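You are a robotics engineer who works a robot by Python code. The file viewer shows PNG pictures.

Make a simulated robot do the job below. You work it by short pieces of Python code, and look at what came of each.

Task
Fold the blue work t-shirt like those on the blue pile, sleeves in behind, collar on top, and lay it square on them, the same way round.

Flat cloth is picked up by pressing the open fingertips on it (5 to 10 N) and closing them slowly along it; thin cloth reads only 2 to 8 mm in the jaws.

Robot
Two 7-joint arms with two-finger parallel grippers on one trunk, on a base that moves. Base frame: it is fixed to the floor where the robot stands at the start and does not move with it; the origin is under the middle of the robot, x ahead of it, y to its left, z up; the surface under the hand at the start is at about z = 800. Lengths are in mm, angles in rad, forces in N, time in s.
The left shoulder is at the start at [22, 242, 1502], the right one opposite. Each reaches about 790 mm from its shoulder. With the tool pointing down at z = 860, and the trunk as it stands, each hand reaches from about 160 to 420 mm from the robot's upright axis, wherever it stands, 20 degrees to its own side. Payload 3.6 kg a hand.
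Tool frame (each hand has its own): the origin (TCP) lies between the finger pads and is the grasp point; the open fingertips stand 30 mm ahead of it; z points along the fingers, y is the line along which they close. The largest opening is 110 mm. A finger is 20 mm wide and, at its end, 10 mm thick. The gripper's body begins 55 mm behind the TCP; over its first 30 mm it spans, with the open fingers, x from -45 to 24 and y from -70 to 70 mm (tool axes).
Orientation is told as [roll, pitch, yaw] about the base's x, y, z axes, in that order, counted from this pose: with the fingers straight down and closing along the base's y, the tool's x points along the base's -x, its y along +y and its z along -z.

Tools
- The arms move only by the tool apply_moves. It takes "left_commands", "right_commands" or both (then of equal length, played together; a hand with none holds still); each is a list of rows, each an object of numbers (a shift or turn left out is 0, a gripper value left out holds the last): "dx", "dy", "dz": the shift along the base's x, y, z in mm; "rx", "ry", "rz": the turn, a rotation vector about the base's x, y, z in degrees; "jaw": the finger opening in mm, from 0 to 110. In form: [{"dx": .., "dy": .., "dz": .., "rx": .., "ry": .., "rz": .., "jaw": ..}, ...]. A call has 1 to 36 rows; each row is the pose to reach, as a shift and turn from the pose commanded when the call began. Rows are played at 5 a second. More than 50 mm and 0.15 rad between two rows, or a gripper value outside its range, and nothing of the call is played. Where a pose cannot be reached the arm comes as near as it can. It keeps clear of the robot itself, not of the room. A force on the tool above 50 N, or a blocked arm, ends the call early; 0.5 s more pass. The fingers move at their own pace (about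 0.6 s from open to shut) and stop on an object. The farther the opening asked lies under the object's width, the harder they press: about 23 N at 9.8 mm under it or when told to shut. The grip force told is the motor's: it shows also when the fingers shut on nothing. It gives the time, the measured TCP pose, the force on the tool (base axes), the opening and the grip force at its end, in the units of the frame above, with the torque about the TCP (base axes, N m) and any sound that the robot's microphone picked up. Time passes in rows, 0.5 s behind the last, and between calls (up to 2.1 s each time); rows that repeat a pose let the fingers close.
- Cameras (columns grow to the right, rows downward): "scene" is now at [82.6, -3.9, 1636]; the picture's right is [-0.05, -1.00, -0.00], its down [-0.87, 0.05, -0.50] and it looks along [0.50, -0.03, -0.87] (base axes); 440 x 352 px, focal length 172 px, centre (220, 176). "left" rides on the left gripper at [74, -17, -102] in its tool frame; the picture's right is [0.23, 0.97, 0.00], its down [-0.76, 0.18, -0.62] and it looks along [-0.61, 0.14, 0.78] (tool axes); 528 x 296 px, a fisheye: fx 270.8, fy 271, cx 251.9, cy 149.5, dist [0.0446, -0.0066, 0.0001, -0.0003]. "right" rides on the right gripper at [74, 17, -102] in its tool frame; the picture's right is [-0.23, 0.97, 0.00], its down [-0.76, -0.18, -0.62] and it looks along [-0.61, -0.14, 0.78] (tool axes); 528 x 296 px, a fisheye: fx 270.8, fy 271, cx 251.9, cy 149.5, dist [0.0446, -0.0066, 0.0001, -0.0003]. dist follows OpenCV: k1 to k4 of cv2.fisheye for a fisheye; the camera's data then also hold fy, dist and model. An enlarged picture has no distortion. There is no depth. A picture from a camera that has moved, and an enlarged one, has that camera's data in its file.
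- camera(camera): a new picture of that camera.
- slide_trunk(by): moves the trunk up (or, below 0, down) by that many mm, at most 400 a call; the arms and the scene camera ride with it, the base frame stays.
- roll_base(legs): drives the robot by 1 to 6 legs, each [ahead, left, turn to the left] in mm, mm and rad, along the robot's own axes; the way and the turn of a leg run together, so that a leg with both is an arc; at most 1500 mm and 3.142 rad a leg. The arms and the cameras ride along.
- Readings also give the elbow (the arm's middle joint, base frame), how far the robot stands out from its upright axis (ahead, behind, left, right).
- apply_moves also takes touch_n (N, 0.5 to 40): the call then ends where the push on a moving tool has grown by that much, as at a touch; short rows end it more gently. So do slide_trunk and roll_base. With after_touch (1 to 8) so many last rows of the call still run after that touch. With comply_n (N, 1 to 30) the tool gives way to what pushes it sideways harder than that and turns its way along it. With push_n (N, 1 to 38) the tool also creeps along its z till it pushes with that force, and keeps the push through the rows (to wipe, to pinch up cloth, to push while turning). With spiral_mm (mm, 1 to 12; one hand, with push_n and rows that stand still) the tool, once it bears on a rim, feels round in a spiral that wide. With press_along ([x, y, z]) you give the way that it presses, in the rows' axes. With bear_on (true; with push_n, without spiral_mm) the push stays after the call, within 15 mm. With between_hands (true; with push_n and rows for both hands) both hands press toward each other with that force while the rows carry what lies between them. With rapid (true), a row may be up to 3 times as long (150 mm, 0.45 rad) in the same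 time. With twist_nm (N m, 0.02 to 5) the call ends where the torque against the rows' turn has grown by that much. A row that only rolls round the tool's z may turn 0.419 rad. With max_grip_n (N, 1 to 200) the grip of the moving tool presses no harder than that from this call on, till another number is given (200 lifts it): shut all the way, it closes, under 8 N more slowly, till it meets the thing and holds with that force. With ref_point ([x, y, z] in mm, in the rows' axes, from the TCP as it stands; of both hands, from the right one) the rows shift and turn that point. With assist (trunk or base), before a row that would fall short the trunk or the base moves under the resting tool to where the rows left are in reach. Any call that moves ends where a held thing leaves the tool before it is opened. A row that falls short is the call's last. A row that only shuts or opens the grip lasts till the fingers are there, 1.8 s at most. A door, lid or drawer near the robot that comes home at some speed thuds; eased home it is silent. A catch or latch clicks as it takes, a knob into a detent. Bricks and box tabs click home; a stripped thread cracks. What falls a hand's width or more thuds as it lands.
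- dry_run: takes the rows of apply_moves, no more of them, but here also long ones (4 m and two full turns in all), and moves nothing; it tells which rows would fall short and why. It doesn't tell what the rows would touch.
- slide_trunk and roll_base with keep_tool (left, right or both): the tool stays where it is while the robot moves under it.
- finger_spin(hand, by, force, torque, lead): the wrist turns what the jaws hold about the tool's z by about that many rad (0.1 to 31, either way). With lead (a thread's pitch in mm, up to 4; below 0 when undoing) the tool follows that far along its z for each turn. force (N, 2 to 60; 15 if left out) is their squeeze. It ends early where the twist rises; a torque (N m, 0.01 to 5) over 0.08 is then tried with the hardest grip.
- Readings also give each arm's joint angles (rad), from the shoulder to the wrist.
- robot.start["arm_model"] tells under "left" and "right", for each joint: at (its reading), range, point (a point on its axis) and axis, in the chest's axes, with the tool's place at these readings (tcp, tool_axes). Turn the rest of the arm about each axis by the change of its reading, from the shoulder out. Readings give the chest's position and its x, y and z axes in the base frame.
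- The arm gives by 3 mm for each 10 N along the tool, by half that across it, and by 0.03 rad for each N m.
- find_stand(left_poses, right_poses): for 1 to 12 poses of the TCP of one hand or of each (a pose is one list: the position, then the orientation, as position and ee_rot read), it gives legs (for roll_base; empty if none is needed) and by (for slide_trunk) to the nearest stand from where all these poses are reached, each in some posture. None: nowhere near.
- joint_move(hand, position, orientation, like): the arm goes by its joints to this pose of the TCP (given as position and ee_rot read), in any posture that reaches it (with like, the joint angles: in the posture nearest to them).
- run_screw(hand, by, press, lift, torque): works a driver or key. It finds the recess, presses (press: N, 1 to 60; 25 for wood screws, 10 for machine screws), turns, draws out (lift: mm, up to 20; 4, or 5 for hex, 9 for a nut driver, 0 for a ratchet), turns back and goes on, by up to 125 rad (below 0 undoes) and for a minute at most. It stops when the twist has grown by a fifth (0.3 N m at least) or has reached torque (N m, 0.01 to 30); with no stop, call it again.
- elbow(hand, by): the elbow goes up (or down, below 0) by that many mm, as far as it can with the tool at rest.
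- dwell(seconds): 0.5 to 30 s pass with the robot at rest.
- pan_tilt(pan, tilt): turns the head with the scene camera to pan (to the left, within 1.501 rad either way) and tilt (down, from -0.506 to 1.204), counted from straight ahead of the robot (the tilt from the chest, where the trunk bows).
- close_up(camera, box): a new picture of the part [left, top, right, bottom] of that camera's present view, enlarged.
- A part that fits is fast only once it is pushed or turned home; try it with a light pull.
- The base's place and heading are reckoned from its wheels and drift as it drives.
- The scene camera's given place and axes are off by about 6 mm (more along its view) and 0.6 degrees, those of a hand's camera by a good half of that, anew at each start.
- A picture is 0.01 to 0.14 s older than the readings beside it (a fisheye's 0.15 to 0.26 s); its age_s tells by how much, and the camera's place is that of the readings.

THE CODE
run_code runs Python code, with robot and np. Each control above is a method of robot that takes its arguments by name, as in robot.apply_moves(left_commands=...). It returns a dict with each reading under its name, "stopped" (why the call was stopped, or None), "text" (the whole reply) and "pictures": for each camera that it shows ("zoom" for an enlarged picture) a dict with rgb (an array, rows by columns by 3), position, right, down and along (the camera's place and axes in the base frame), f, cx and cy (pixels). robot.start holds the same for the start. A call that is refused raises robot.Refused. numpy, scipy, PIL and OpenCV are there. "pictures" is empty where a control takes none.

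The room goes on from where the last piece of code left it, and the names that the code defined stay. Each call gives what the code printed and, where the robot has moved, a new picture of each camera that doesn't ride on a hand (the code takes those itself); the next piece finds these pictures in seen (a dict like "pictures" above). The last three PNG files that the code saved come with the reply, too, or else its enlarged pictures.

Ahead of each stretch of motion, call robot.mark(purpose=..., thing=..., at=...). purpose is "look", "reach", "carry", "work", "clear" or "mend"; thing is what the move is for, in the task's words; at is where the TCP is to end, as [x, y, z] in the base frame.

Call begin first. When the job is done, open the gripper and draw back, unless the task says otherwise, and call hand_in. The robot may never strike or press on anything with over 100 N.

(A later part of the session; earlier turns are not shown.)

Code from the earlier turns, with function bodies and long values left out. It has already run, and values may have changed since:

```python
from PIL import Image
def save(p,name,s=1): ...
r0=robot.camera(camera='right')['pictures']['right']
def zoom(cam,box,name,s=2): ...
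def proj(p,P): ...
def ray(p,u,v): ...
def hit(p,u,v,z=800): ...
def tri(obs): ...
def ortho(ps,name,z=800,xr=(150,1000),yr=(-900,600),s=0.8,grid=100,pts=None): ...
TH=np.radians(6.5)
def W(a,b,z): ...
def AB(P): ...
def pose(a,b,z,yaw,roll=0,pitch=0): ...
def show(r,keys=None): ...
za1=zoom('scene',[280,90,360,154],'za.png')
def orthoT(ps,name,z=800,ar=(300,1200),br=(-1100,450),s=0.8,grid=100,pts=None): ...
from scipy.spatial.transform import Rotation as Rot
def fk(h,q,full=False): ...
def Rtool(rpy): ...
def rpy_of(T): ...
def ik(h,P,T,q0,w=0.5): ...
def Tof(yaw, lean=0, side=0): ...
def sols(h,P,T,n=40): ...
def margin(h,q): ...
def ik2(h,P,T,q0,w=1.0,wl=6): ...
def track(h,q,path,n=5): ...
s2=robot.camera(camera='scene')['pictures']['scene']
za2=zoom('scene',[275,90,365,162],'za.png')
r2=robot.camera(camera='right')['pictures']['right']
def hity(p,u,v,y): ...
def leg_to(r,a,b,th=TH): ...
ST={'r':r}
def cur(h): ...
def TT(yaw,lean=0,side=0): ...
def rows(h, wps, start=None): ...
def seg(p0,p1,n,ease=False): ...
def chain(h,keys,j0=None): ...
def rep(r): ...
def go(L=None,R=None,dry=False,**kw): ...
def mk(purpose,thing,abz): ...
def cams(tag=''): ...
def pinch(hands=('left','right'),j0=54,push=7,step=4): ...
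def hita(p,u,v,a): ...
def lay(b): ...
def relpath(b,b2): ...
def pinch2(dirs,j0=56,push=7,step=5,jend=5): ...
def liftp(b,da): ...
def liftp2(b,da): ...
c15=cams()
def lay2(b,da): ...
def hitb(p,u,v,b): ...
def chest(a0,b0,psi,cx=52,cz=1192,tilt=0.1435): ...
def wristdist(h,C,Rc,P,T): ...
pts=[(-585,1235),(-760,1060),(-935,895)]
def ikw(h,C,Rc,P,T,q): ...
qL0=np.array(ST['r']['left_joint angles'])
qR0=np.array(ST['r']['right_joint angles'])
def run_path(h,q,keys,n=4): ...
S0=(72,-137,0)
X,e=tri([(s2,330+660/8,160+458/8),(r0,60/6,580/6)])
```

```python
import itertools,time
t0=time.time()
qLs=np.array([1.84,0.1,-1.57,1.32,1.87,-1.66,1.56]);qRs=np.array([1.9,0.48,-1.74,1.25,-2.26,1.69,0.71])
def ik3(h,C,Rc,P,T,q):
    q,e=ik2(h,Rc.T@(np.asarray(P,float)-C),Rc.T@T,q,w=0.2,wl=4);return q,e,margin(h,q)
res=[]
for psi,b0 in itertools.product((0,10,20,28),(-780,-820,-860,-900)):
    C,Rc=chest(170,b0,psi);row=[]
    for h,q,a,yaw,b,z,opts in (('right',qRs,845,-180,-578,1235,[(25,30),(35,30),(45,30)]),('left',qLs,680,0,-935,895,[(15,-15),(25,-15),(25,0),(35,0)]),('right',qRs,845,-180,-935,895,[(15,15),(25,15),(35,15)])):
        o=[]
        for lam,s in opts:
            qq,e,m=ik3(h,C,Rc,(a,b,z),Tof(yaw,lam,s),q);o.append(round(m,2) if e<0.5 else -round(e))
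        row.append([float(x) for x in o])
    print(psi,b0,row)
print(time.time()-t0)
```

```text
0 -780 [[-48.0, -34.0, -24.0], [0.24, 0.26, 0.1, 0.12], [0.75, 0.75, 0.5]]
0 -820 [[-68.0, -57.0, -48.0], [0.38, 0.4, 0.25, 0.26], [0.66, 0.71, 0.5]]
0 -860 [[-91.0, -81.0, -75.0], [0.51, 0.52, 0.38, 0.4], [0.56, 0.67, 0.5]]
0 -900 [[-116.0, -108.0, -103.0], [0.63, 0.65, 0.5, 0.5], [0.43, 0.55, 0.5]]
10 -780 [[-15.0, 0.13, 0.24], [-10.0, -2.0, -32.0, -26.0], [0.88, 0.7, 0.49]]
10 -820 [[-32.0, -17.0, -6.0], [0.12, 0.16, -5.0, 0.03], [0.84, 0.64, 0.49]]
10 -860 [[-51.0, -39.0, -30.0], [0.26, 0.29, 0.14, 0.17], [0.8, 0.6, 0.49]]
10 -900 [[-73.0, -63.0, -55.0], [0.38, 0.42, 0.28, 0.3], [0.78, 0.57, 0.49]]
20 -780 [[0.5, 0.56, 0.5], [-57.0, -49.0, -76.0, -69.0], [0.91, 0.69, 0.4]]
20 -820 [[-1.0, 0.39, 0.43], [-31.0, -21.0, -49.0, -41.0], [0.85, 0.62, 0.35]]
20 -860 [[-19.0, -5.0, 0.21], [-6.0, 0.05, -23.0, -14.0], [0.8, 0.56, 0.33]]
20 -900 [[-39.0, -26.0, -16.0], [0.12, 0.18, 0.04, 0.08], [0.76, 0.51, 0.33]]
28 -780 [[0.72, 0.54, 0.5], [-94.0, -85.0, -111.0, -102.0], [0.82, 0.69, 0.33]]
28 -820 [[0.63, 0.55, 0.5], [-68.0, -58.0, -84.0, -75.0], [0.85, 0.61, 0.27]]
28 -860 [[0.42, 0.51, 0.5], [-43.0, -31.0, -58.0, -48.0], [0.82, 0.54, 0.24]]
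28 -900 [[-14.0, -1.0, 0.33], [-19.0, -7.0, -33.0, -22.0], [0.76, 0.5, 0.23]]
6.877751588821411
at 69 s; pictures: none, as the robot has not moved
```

```python
def rel2(a,b): return [((a+8,b,848),TT(-90,-11),26,2),((a+11,b,854),TT(-90,-9),34,1),((a+9,b,893),TT(-90,-4),44,2)]
L=chain('left',rel2(645.4,165)+[((560,60,925),TT(-58,2),58,5),((440,-115,915),TT(-12,8),70,7),((425,-146,885),TT(0,10),70,3)],14)
R=chain('right',rel2(641.7,-457)+[((640,-360,925),TT(-122,2),58,5),((608,-180,915),TT(-168,8),70,7),((601,-146,885),TT(-180,10),70,3)],14)
d=robot.dry_run(left_commands=rows('left',L),right_commands=rows('right',R));print(d['text'])
if 'every row' in d['text']:
    mk('clear','blue work t-shirt, far fold',(654,165,893))
    r=go(L[:5],R[:5])
    s17=robot.camera(camera='scene')['pictures']['scene']
    zc17=zoom('scene',[90,90,350,298],'zc.png')
    orthoT([s17,zc17],'o3.png',z=812,ar=(300,800),br=(-600,350),s=1.2,grid=50)
    mk('reach','blue work t-shirt, half-length line',(425,-146,885))
    r=go(L[5:],R[5:])
    c18=cams()
```

```text
every row is in reach
t 70.9 stopped None
  left [654.3 164.7 892.7] [-0.072, 0.002, -1.461] F [ 0.1 -0.2 -0.3] jaw 44.4 0.0 [ 1.26  0.6  -1.06  1.14  1.86 -2.07 -0.44]
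  right [ 651.2 -457.4  893. ] [-0.068, -0.003, -1.452] F [0.  0.  0.1] jaw 43.5 0.0 [ 1.5   0.7  -1.54  1.16 -2.2   1.76 -1.66]
  > left joints allow a turn about the tool's z of: [2.618, -3.491]
  > right joints allow a turn about the tool's z of: [4.887, -1.396]
t 74.5 stopped None
  left [ 425.1 -145.9  885.1] [-0.002, -0.176, 0.113] F [ 0.2 -0.1  0.1] jaw 68.4 0.1 [ 1.36  0.2  -1.65  2.01  1.68 -2.    2.47]
  right [ 600.9 -145.7  884.9] [-0.005, 0.173, -3.033] F [-0.1  0.3  0.2] jaw 68.7 0.0 [ 1.43  0.19 -1.55  1.41 -2.53  1.72  0.72]
  > left joints allow a turn about the tool's z of: [5.585, -0.524]
  > right joints allow a turn about the tool's z of: [2.443, -4.014]
at 74 s; pictures: scene, zc.png, o3.png, hands.png
```

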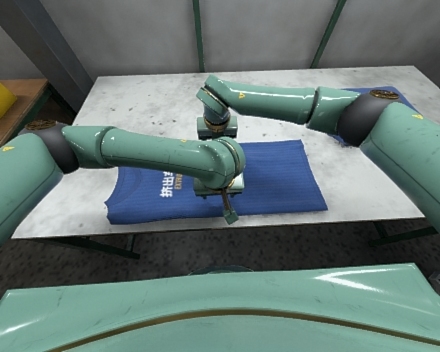

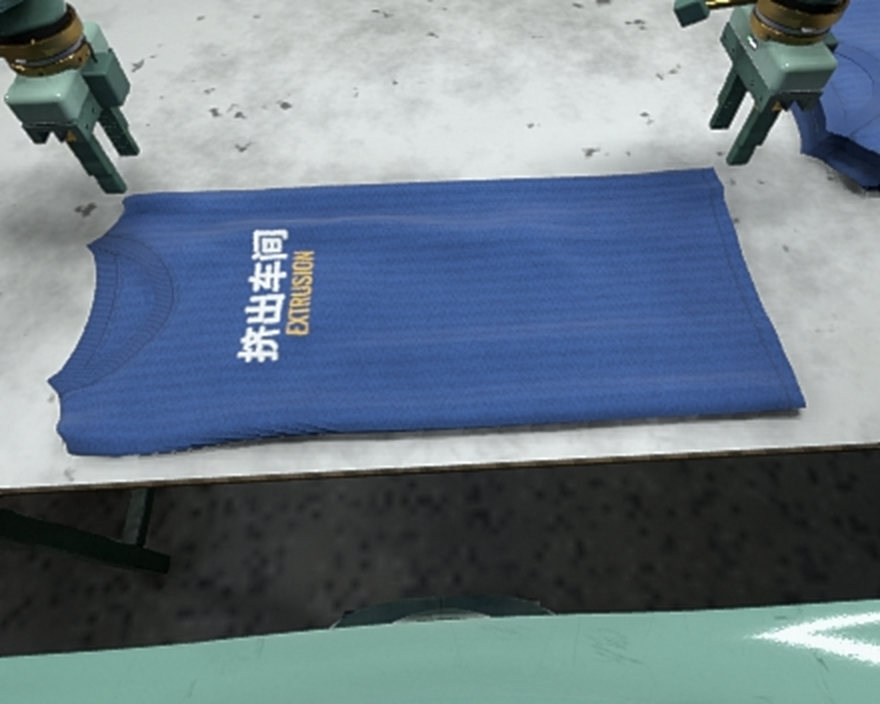

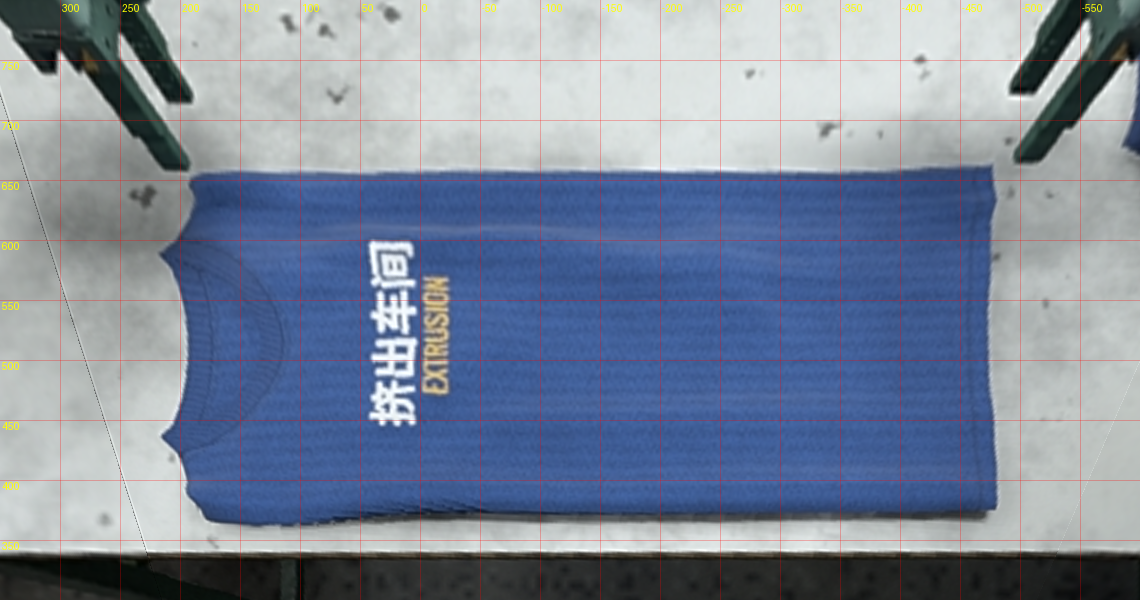

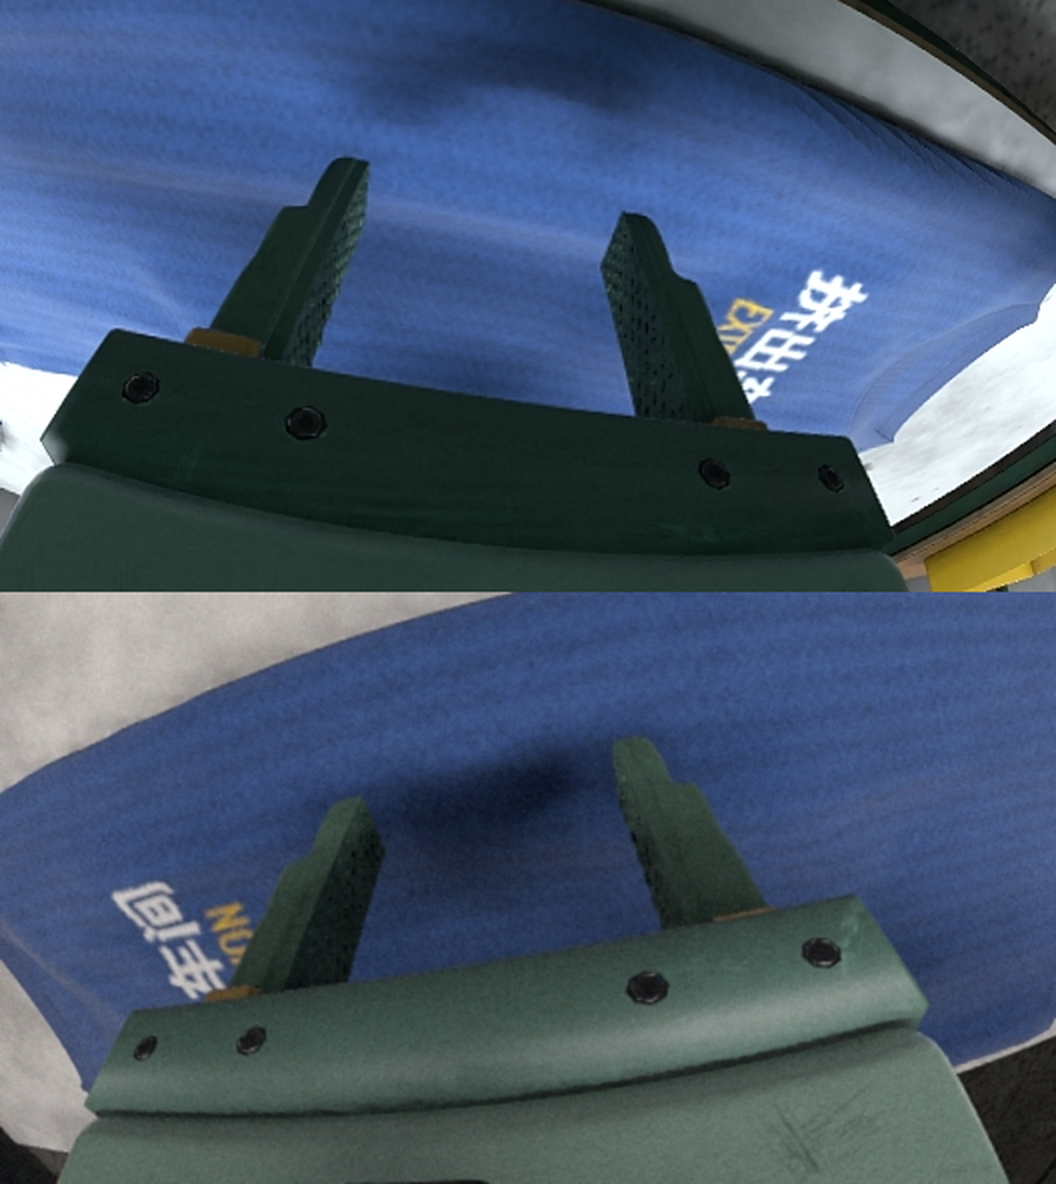

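```python
a_=orthoT([c18['left']],'o1.png',z=814,ar=(320,720),br=(-350,150),s=2,grid=50)
b_=orthoT([c18['right']],'o2.png',z=814,ar=(320,720),br=(-350,150),s=2,grid=50)
print(tri([(c18['left'],738/2,299/2),(zc17,288/2,336/2)]),AB(tri([(c18['left'],810/2,272/2),(zc17,275/2,360/2)])[0]))
```

```text
(array([487.21021452,  50.67742045, 793.30406879]), [10.695672273228551, 10.695672273228428]) [454.78507832   5.62031315 806.83679261]
at 74 s; pictures: o1.png, o2.png
```

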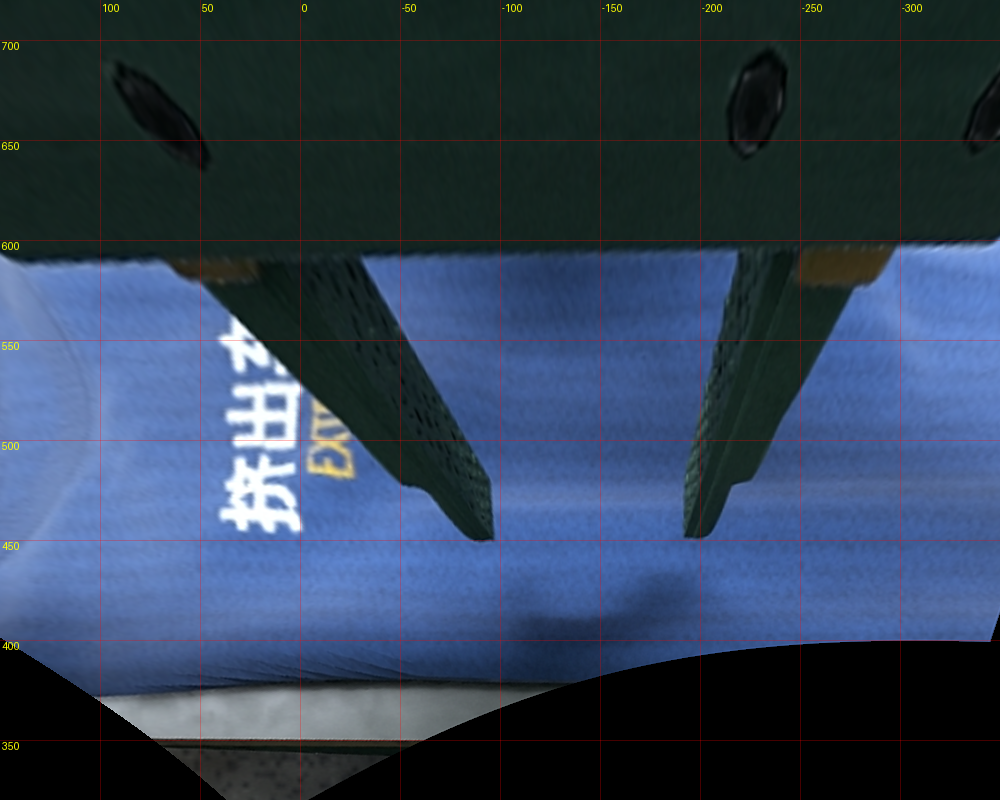

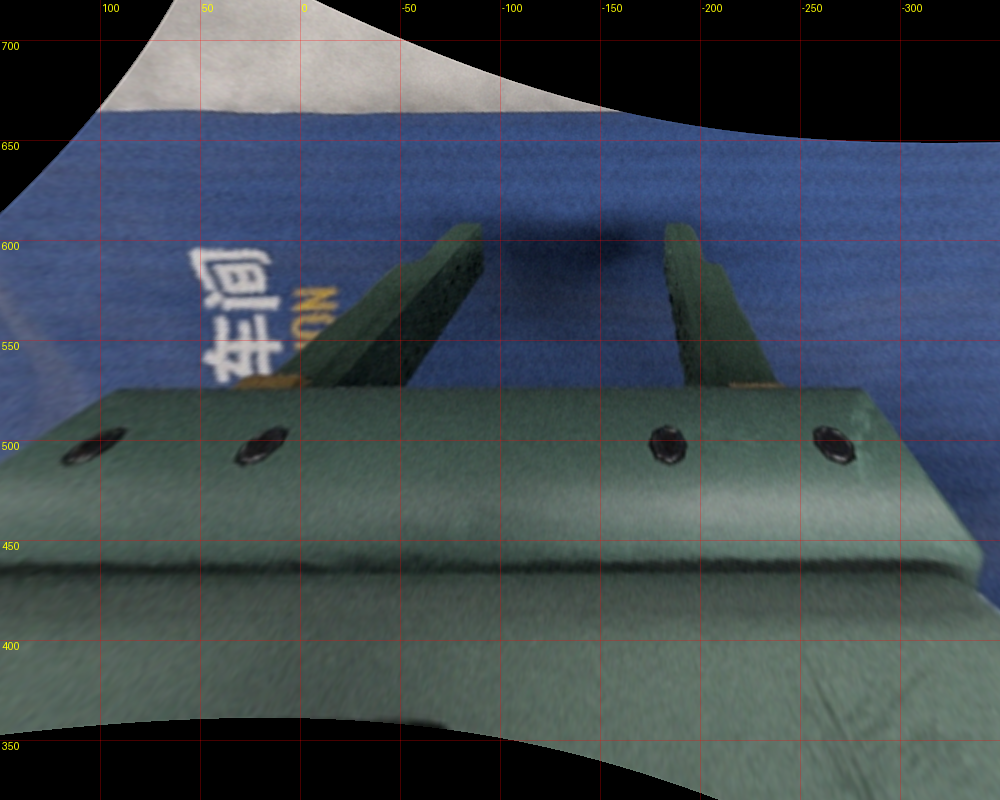

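```python
mk('reach','blue work t-shirt, half-length line',(425,-148,840))
TL=TT(0,10);TR=TT(-180,10)
L=chain('left',[((425,-148,862),TL,70,2),((425,-148,849),TL,70,2)],70)
R=chain('right',[((604,-148,862),TR,70,2),((604,-148,849),TR,70,2)],70)
r=go(L,R)
r=robot.apply_moves(left_commands=[dict(dz=0.)]*8,right_commands=[dict(dz=0.)]*8,push_n=8);rep(r)
c19=cams()
```

```text
t 75.8 stopped None
  left [ 425.2 -147.8  848.9] [0.005, -0.176, 0.112] F [-0.  -0.1  0.1] jaw 68.4 0.1 [ 1.27  0.19 -1.68  1.94  1.56 -1.95  2.41]
  right [ 603.6 -148.1  849.5] [-0.003, 0.173, -3.031] F [-0.1  0.2 -0.2] jaw 68.7 0.1 [ 1.4   0.18 -1.61  1.34 -2.5   1.61  0.75]
  > left joints allow a turn about the tool's z of: [5.411, -0.524]
  > right joints allow a turn about the tool's z of: [2.443, -4.014]
t 77.5 stopped None
  left [ 426.4 -147.7  839.8] [-0.002, -0.176, 0.112] F [0.5 0.2 8.8] jaw 70.5 0.0 [ 1.25  0.2  -1.68  1.92  1.52 -1.92  2.38]
  right [ 606.  -147.8  837.4] [-0.003, 0.173, -3.031] F [-1.3 -0.5  8.3] jaw 68.7 0.0 [ 1.37  0.16 -1.61  1.3  -2.5   1.58  0.74]
  > left joints allow a turn about the tool's z of: [5.236, -0.524]
  > right joints allow a turn about the tool's z of: [2.443, -4.014]
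at 78 s; pictures: scene, hands.png
```

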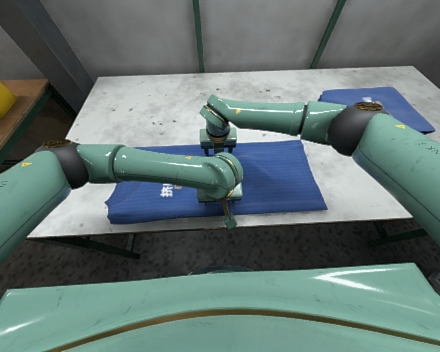

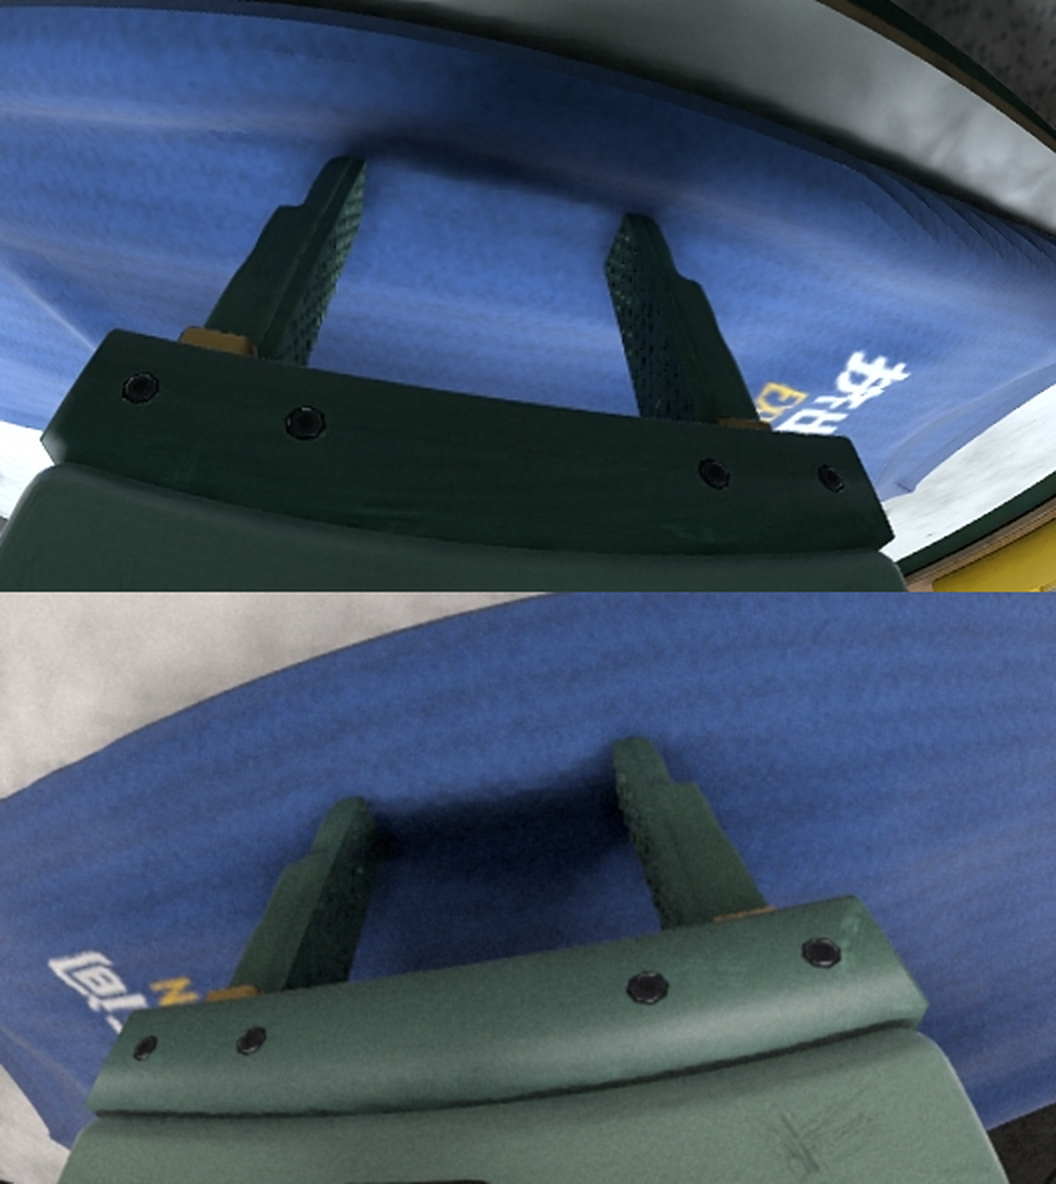

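```python
def pinch3(dirs,js,j0,push=8,jend=9):
    a={}
    for h,dv in dirs.items():
        out=[]
        for j in js:
            d=W(*dv)*(j0-max(j,jend))/2
            out.append(dict(dx=float(d[0]),dy=float(d[1]),jaw=float(j)))
        a[h+'_commands']=out
    r=robot.apply_moves(**a,push_n=push);rep(r);return r
mk('work','blue work t-shirt, pinch at half-length line',(426,-118,840))
r=pinch3(dict(left=(0,1,0),right=(0,1,0)),[65,61,57,53,49,45,41,37,33,29,25,21,17,12.5,0,0,0],69.5)
c20=cams()
zc20=zoom('scene',[90,90,350,298],'zc.png')
```

```text
t 81.1 stopped None
  left [ 426.6 -119.   840.1] [0.0, -0.18, 0.117] F [ 0.3 -1.6  8.4] jaw 8.1 22.1 [ 1.25  0.29 -1.69  2.    1.5  -1.91  2.36]
  right [ 606.5 -118.8  837.6] [0.007, 0.182, -3.026] F [-0.9 -2.1  8.3] jaw 8.1 20.8 [ 1.38  0.06 -1.62  1.21 -2.51  1.58  0.75]
  > left joints allow a turn about the tool's z of: [5.236, -0.524]
  > right joints allow a turn about the tool's z of: [2.443, -4.014]
at 81 s; pictures: scene, hands.png, zc.png
```

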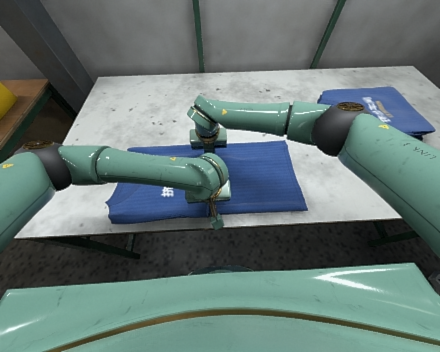

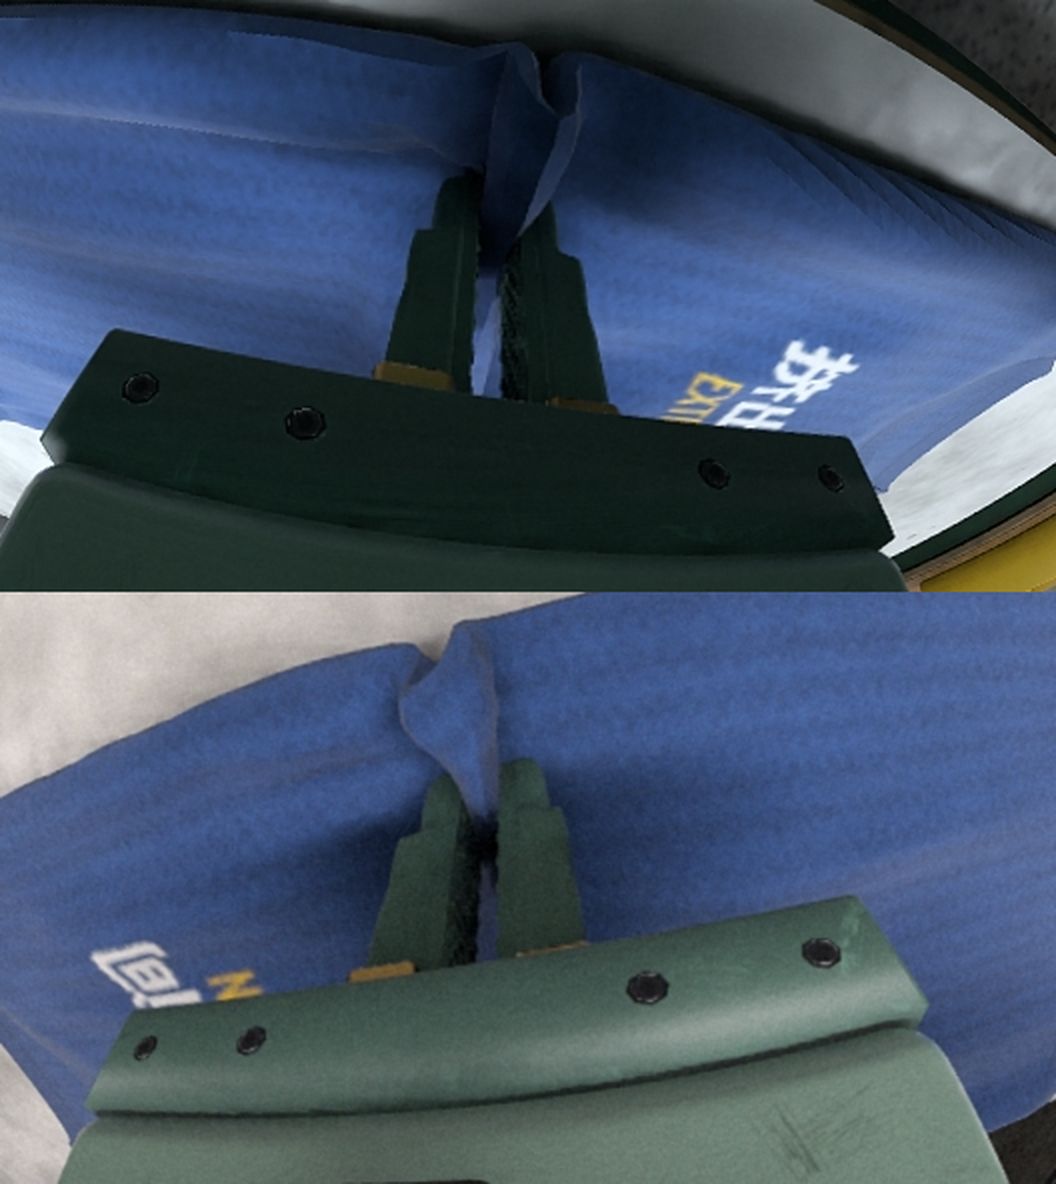

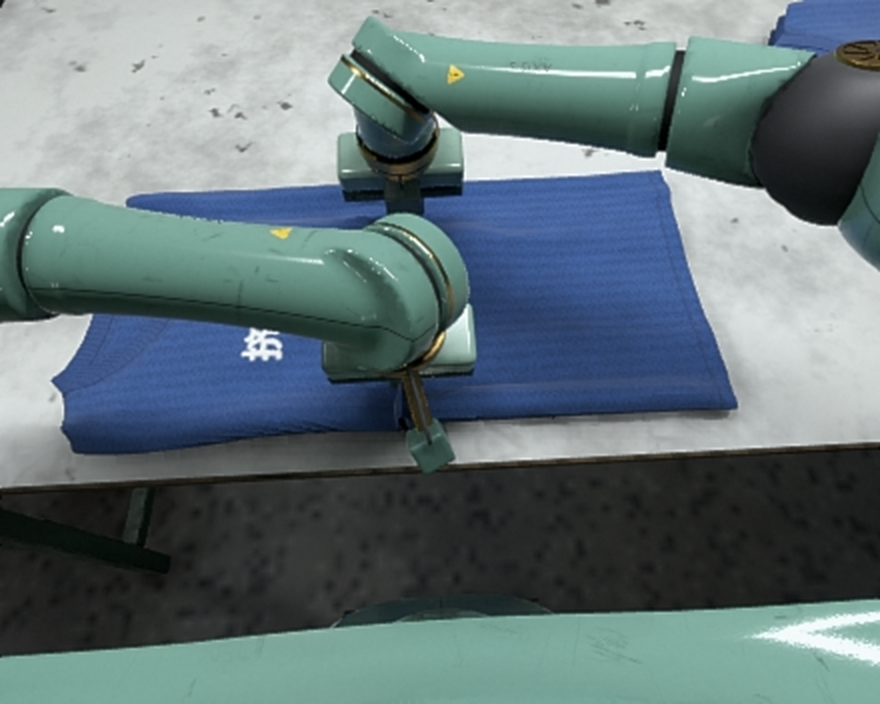

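```python
def lp(a,yaw):
    return [((a,-114,856),TT(yaw,10),0,2),((a+4,-15,985),TT(yaw,12),0,8),((a+8,10,1080),TT(yaw,15),0,5)]
def lp2(a,yaw): return [((a+20,0,1250),TT(yaw,22),0,9)]
L=chain('left',lp(426,0)+lp2(426,0),0);R=chain('right',lp(607,-180)+lp2(607,-180),0)
d=robot.dry_run(left_commands=rows('left',L),right_commands=rows('right',R));print(d['text'])
if 'every row' in d['text']:
    mk('work','blue work t-shirt, lift at half length',(434,10,1080))
    r=go(L[:15],R[:15])
    c21=cams()
    zc21=zoom('scene',[60,80,330,296],'zc.png')
```

```text
right hand would fall short: row 22, 23, 24 (row 22: joint 2 at its end (1 is at the shoulder); short by 9.0 mm and 0.0 rad; the last pose is in reach with the trunk moved by 100.0 mm; with assist the robot looks for a place from which the rows are in reach)
at 81 s; pictures: scene
```

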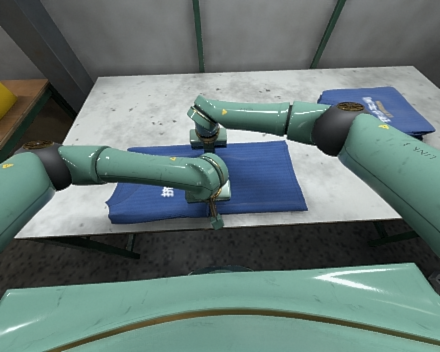

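```python
def lp(a,yaw):
    return [((a,-114,856),TT(yaw,10),0,2),((a+4,-25,985),TT(yaw,12),0,8),((a+8,-10,1060),TT(yaw,15),0,4)]
def lp2(a,yaw): return [((a+20,-50,1250),TT(yaw,22),0,9)]
L=chain('left',lp(426,0)+lp2(426,0),0);R=chain('right',lp(607,-180)+lp2(607,-180),0)
d=robot.dry_run(left_commands=rows('left',L),right_commands=rows('right',R));print(d['text'])
if 'every row' in d['text']:
    mk('work','blue work t-shirt, lift at half length',(434,-10,1060))
    r=go(L[:14],R[:14])
    c21=cams()
    zc21=zoom('scene',[60,80,330,296],'zc.png')
```

```text
every row is in reach
t 84.4 stopped None
  left [ 434.3   -8.6 1056.8] [0.004, -0.256, 0.11] F [ 0.7 -0.2 -0.7] jaw 7.8 20.9 [ 1.83  0.67 -1.47  2.4   2.19 -2.04  2.4 ]
  right [ 615.2   -8.4 1056.7] [-0.003, 0.255, -3.032] F [-0.2  0.3 -0.7] jaw 7.5 19.9 [ 1.81 -0.26 -1.53  0.94 -2.34  1.87  0.61]
  > left joints allow a turn about the tool's z of: [5.934, -0.698]
  > right joints allow a turn about the tool's z of: [2.618, -3.665]
at 85 s; pictures: scene, hands.png, zc.png
```

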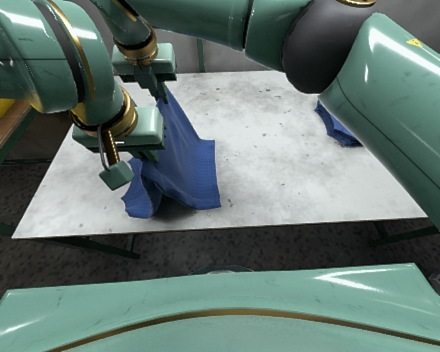

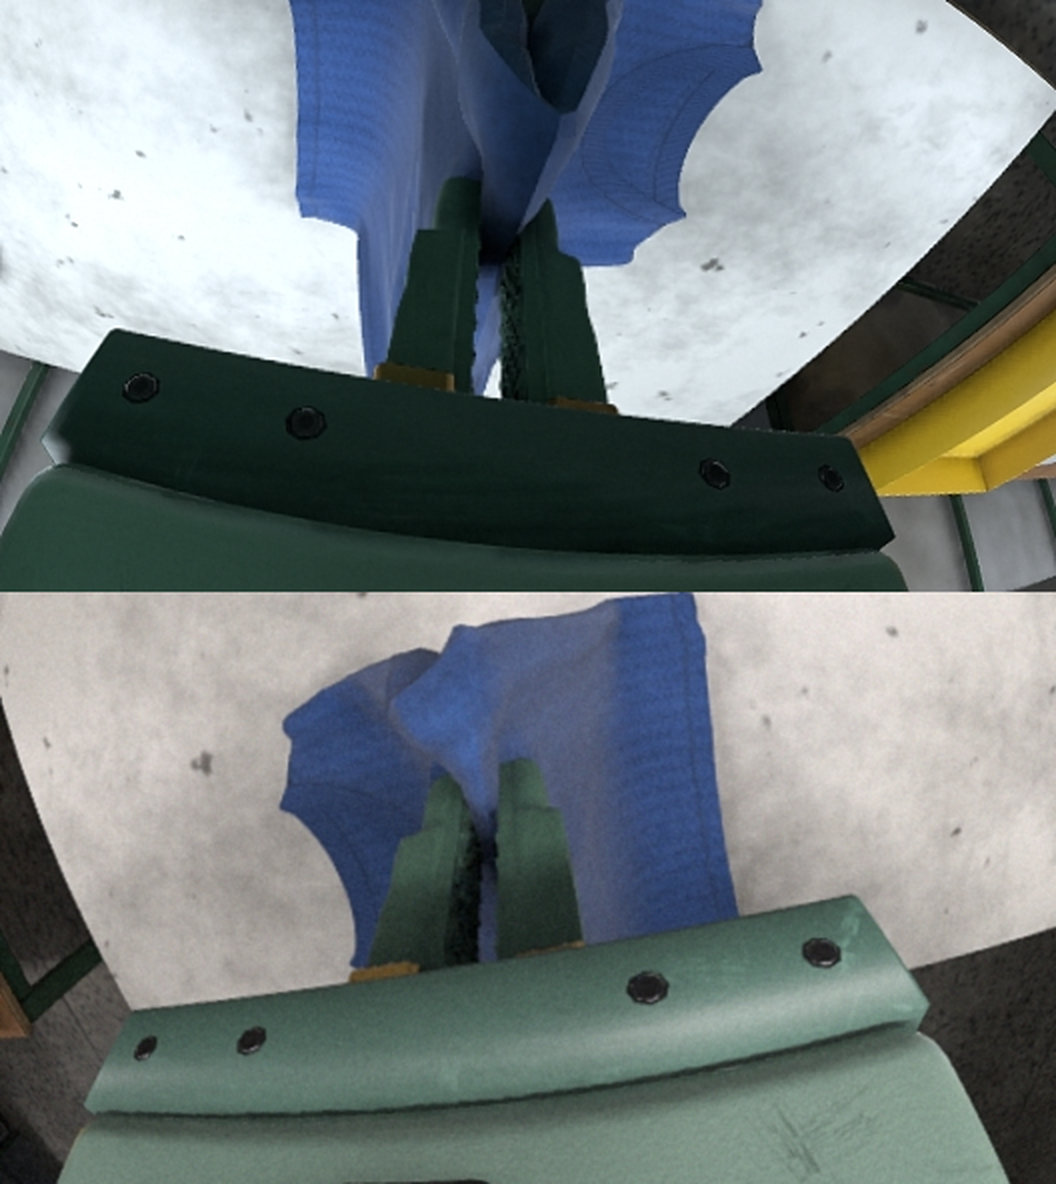

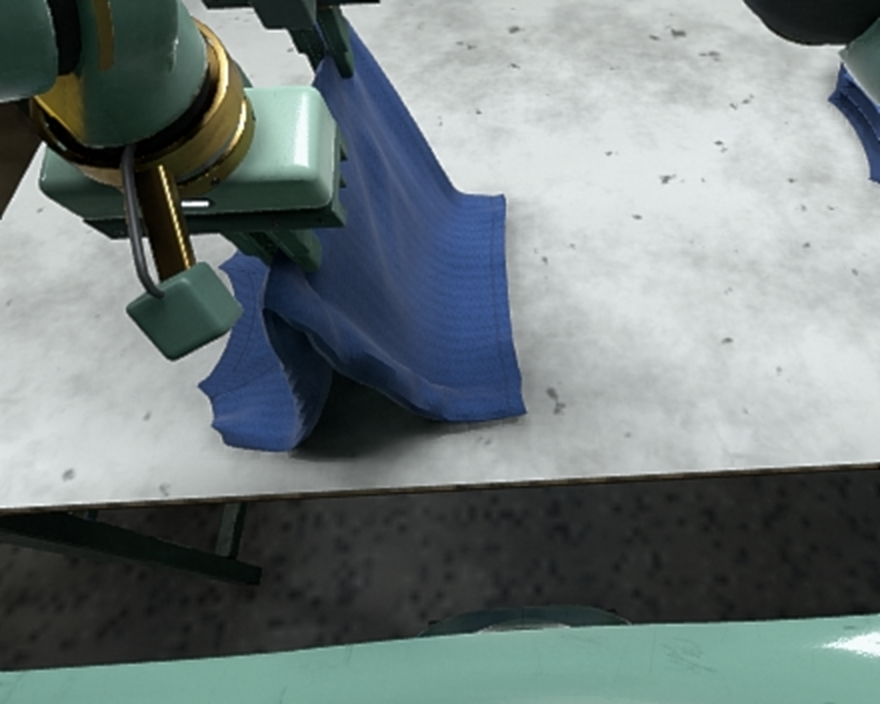

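```python
L=chain('left',[((446,-45,1255),TT(0,22),0,12,True)],0);R=chain('right',[((627,-45,1255),TT(-180,22),0,12,True)],0)
L+=[L[-1]];R+=[R[-1]]
d=robot.dry_run(left_commands=rows('left',L),right_commands=rows('right',R));print(d['text'])
if 'every row' in d['text']:
    mk('carry','blue work t-shirt',(446,-45,1255))
    r=go(L,R)
    c22=cams()
    zc22=zoom('scene',[60,20,320,250],'zc.png')
```

```text
every row is in reach
t 88.8 stopped None
  left [ 446.4  -44.5 1254.5] [0.002, -0.386, 0.112] F [ 0.8 -0.2 -0.8] jaw 7.8 21.5 [ 2.34  0.52 -1.37  2.03  2.68 -2.19  2.34]
  right [ 627.1  -45.5 1255.6] [-0.002, 0.386, -3.023] F [-0.5  0.2 -0.5] jaw 7.5 19.7 [ 2.2  -0.25 -1.47  0.75 -2.27  2.09  0.29]
  > left joints allow a turn about the tool's z of: [5.585, -1.222]
  > right joints allow a turn about the tool's z of: [2.793, -3.316]
at 89 s; pictures: scene, hands.png, zc.png
```

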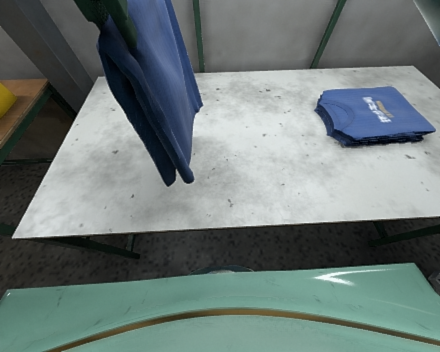

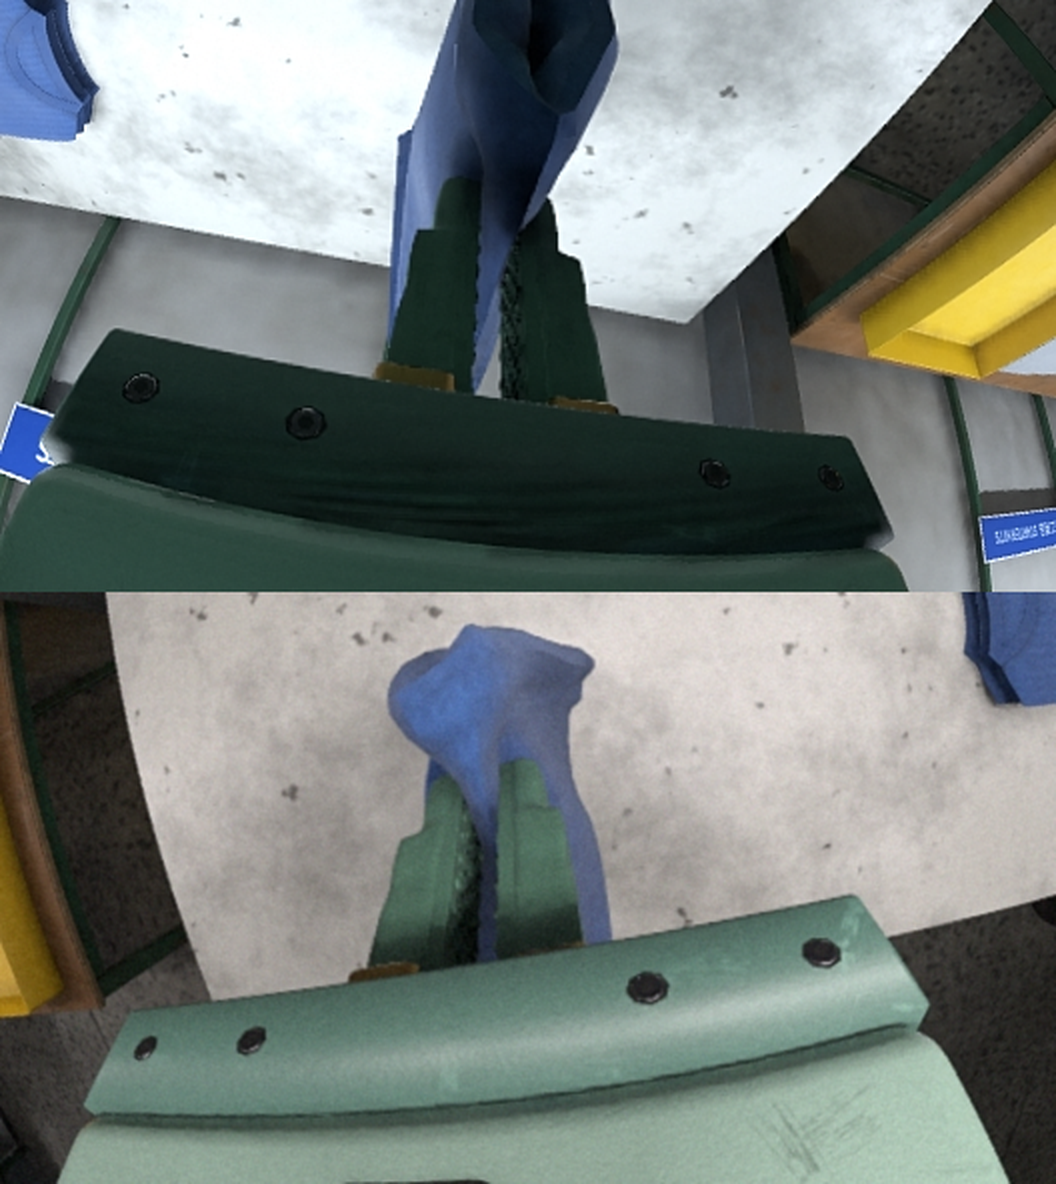

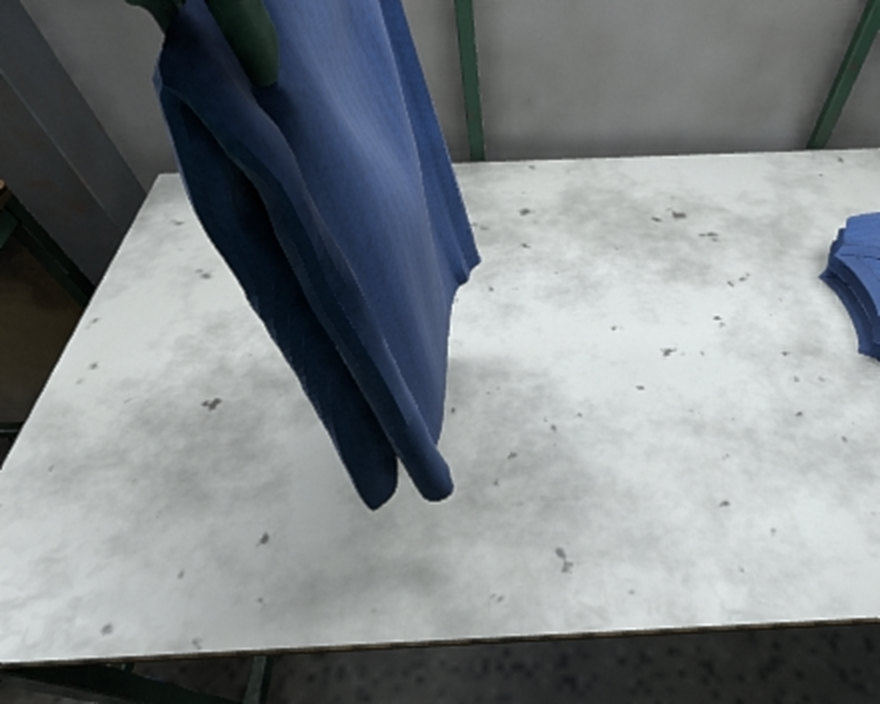

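```python
s22=robot.camera(camera='scene')['pictures']['scene']
zp22=zoom('scene',[305,68,440,165],'za.png')
orthoT([s22,zp22],'o1.png',z=846,ar=(550,1000),br=(-1050,-500),s=2,grid=50)
qLs=np.array(ST['r']['left_joint angles']);qRs=np.array(ST['r']['right_joint angles'])
for psi,bA in ((0,-620),(0,-660),(8,-660),(8,-700),(14,-700),(14,-740)):
    row=[]
    for b0,b,z,lam,s in ((bA,-578,1240,24,15),(bA,-760,1055,20,0),(bA-180,-760,1055,20,0),(bA-180,-935,895,22,10)):
        C,Rc=chest(168,b0,psi);o=[]
        for h,q,a,yaw in(('left',qLs,667,0),('right',qRs,848,-180)):
            qq,e,m=ik3(h,C,Rc,(a,b,z),Tof(yaw,lam,s),q);o.append(float(round(m,2) if e<0.5 else -round(e)))
        row.append(o)
    print(psi,bA,row)
```

```text
0 -620 [[0.39, -14.0], [0.17, 0.54], [0.71, -8.0], [0.06, 0.53]]
0 -660 [[0.4, -26.0], [0.31, 0.53], [0.63, -23.0], [0.21, 0.51]]
8 -660 [[0.46, -2.0], [0.11, 0.5], [0.68, 0.21], [-3.0, 0.5]]
8 -700 [[0.47, -16.0], [0.25, 0.5], [0.72, -13.0], [0.16, 0.5]]
14 -700 [[0.49, 0.31], [0.1, 0.5], [0.65, 0.3], [-2.0, 0.5]]
14 -740 [[0.5, -13.0], [0.24, 0.5], [0.76, -11.0], [0.15, 0.5]]
at 89 s; pictures: za.png, o1.png
```

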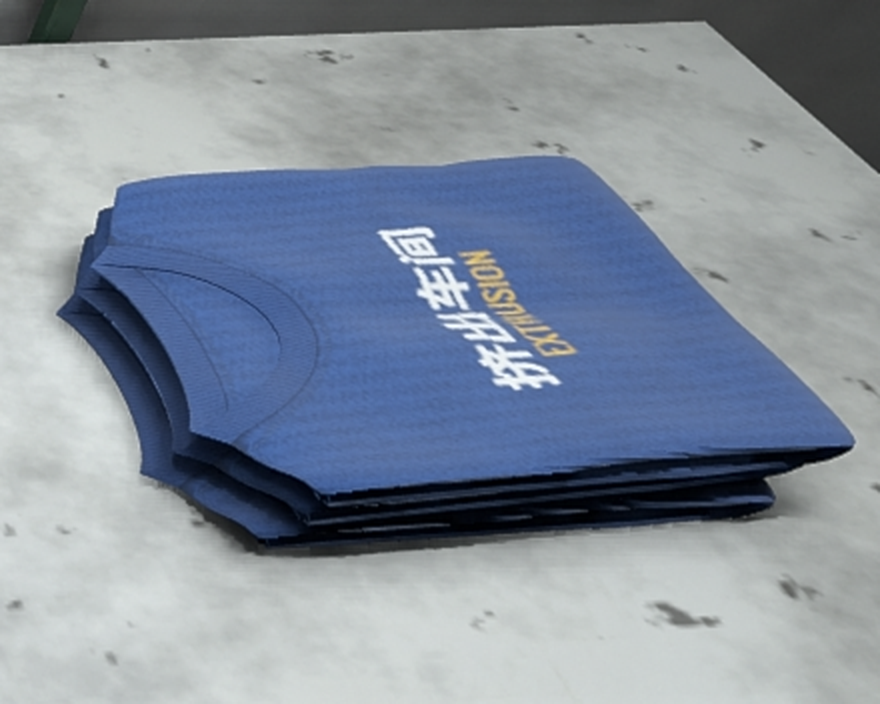

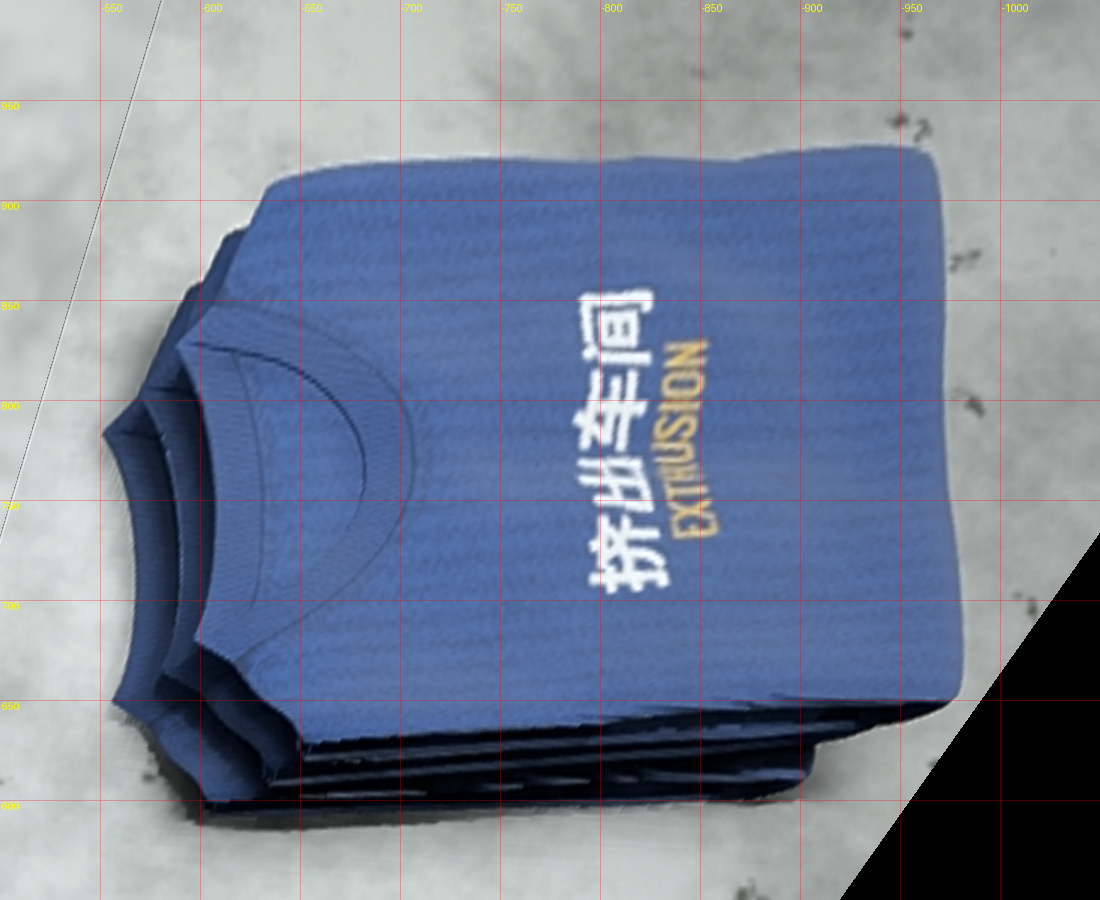

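```python
F=dict(farneck=((144,347),(93,264)),nearneck=((245,518),(191,432)),farsh=((163,261),(119,187)),nearsh=((368,574),(327,494)),nearfold=((832,484),(854,442)),E=((592,408),(576,352)),jian=((413,291),(378,232)),b_farneck=((118,389),(57,313)),b_nearneck=((207,555),(142,472)),b_nearsh=((322,618),(262,546)),b_fold=((782,535),(775,500)),spot=((690,652),(680,614)))
for n,(a,b) in F.items():
    X,e=tri([(za2,a[0]/2,a[1]/2),(zp22,b[0]/2,b[1]/2)]);print(n,AB(X).round(),np.round(e,1))
X,e=tri([(za1,620/2,218/2),(zp22,575/2,158/2)]);print('farfold',AB(X).round(),e)
print('spot on table by each',AB(hit(za2,690/2,652/2,803)).round(),AB(hit(zp22,680/2,614/2,803)).round())
for psi,bA,sh in ((14,-700,210),(18,-720,210),(18,-700,230),(22,-740,220)):
    row=[]
    for b0,b,z,lam,s in ((bA,-578,1240,27,20),(bA,-750,1065,22,-10),(bA-sh,-750,1065,24,15),(bA-sh,-935,895,24,5)):
        C,Rc=chest(172,b0,psi);o=[]
        for h,q,a,yaw in(('left',qLs,667,0),('right',qRs,848,-180)):
            qq,e,m=ik3(h,C,Rc,(a,b,z),Tof(yaw,lam,s),q);o.append(float(round(m,2) if e<0.5 else -round(e)))
        row.append(o)
    print(psi,bA,sh,row)
```

```text
farneck [ 802. -571.  867.] [0.9 0.9]
nearneck [ 663. -583.  862.] [1.4 1.4]
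farsh [ 868. -608.  873.] [0.7 0.7]
nearsh [ 607. -631.  869.] [2.1 2.1]
nearfold [ 624. -930.  873.] [3.3 3.3]
E [ 705. -821.  871.] [1.9 1.9]
jian [ 820. -759.  869.] [1.5 1.5]
b_farneck [ 806. -570.  827.] [1.2 1.2]
b_nearneck [ 661. -570.  833.] [1.4 1.4]
b_nearsh [ 612. -628.  821.] [1.4 1.4]
b_fold [ 620. -925.  832.] [2.9 2.9]
spot [ 547. -826.  830.] [1.5 1.5]
farfold [ 887. -926.  870.] [1.9361979227334007, 1.9361979227334087]
spot on table by each [ 561. -853.  803.] [ 567. -864.  803.]
14 -700 210 [[0.48, 0.48], [0.25, 0.5], [0.66, 0.4], [0.18, 0.5]]
18 -720 210 [[0.45, 0.52], [0.22, 0.5], [0.62, 0.47], [0.16, 0.5]]
18 -700 230 [[0.4, 0.51], [0.16, 0.5], [0.62, 0.47], [0.16, 0.5]]
22 -740 220 [[0.42, 0.5], [0.19, 0.5], [0.61, 0.49], [0.16, 0.5]]
at 89 s; pictures: none, as the robot has not moved
```

```python
PSI=np.radians(14)
lg=leg_to(ST['r'],170,-700,TH+PSI);print(lg)
mk('carry','blue work t-shirt, to the blue pile',(510,-520,1255))
r=robot.roll_base(legs=[lg]);rep(r)
print(r['robot x, y, heading'],AB(np.r_[r['robot x, y, heading'][:2],0]),r['chest position'])
c23=cams()
s23=robot.camera(camera='scene')['pictures']['scene']
zc23=zoom('scene',[110,30,380,246],'zc.png')
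```

```text
[27.10958494702417, -573.8172817632911, 0.24279249665883756]
t 92.5 stopped None
  left [ 511.2 -520.9 1254.8] [0.002, -0.388, 0.354] F [ 0.4  0.1 -0.6] jaw 7.8 20.9 [ 2.34  0.52 -1.36  2.03  2.68 -2.19  2.34]
  right [ 686.6 -478.3 1255.9] [0.0, 0.385, -2.778] F [-0.1  0.6 -0.4] jaw 7.5 20.2 [ 2.2  -0.25 -1.47  0.75 -2.27  2.09  0.29]
[250.4, -677.1, 0.36] [ 172.14049662 -701.09358821    0.        ] [298.3, -657.2, 1192.5]
at 94 s; pictures: scene, hands.png, zc.png
```

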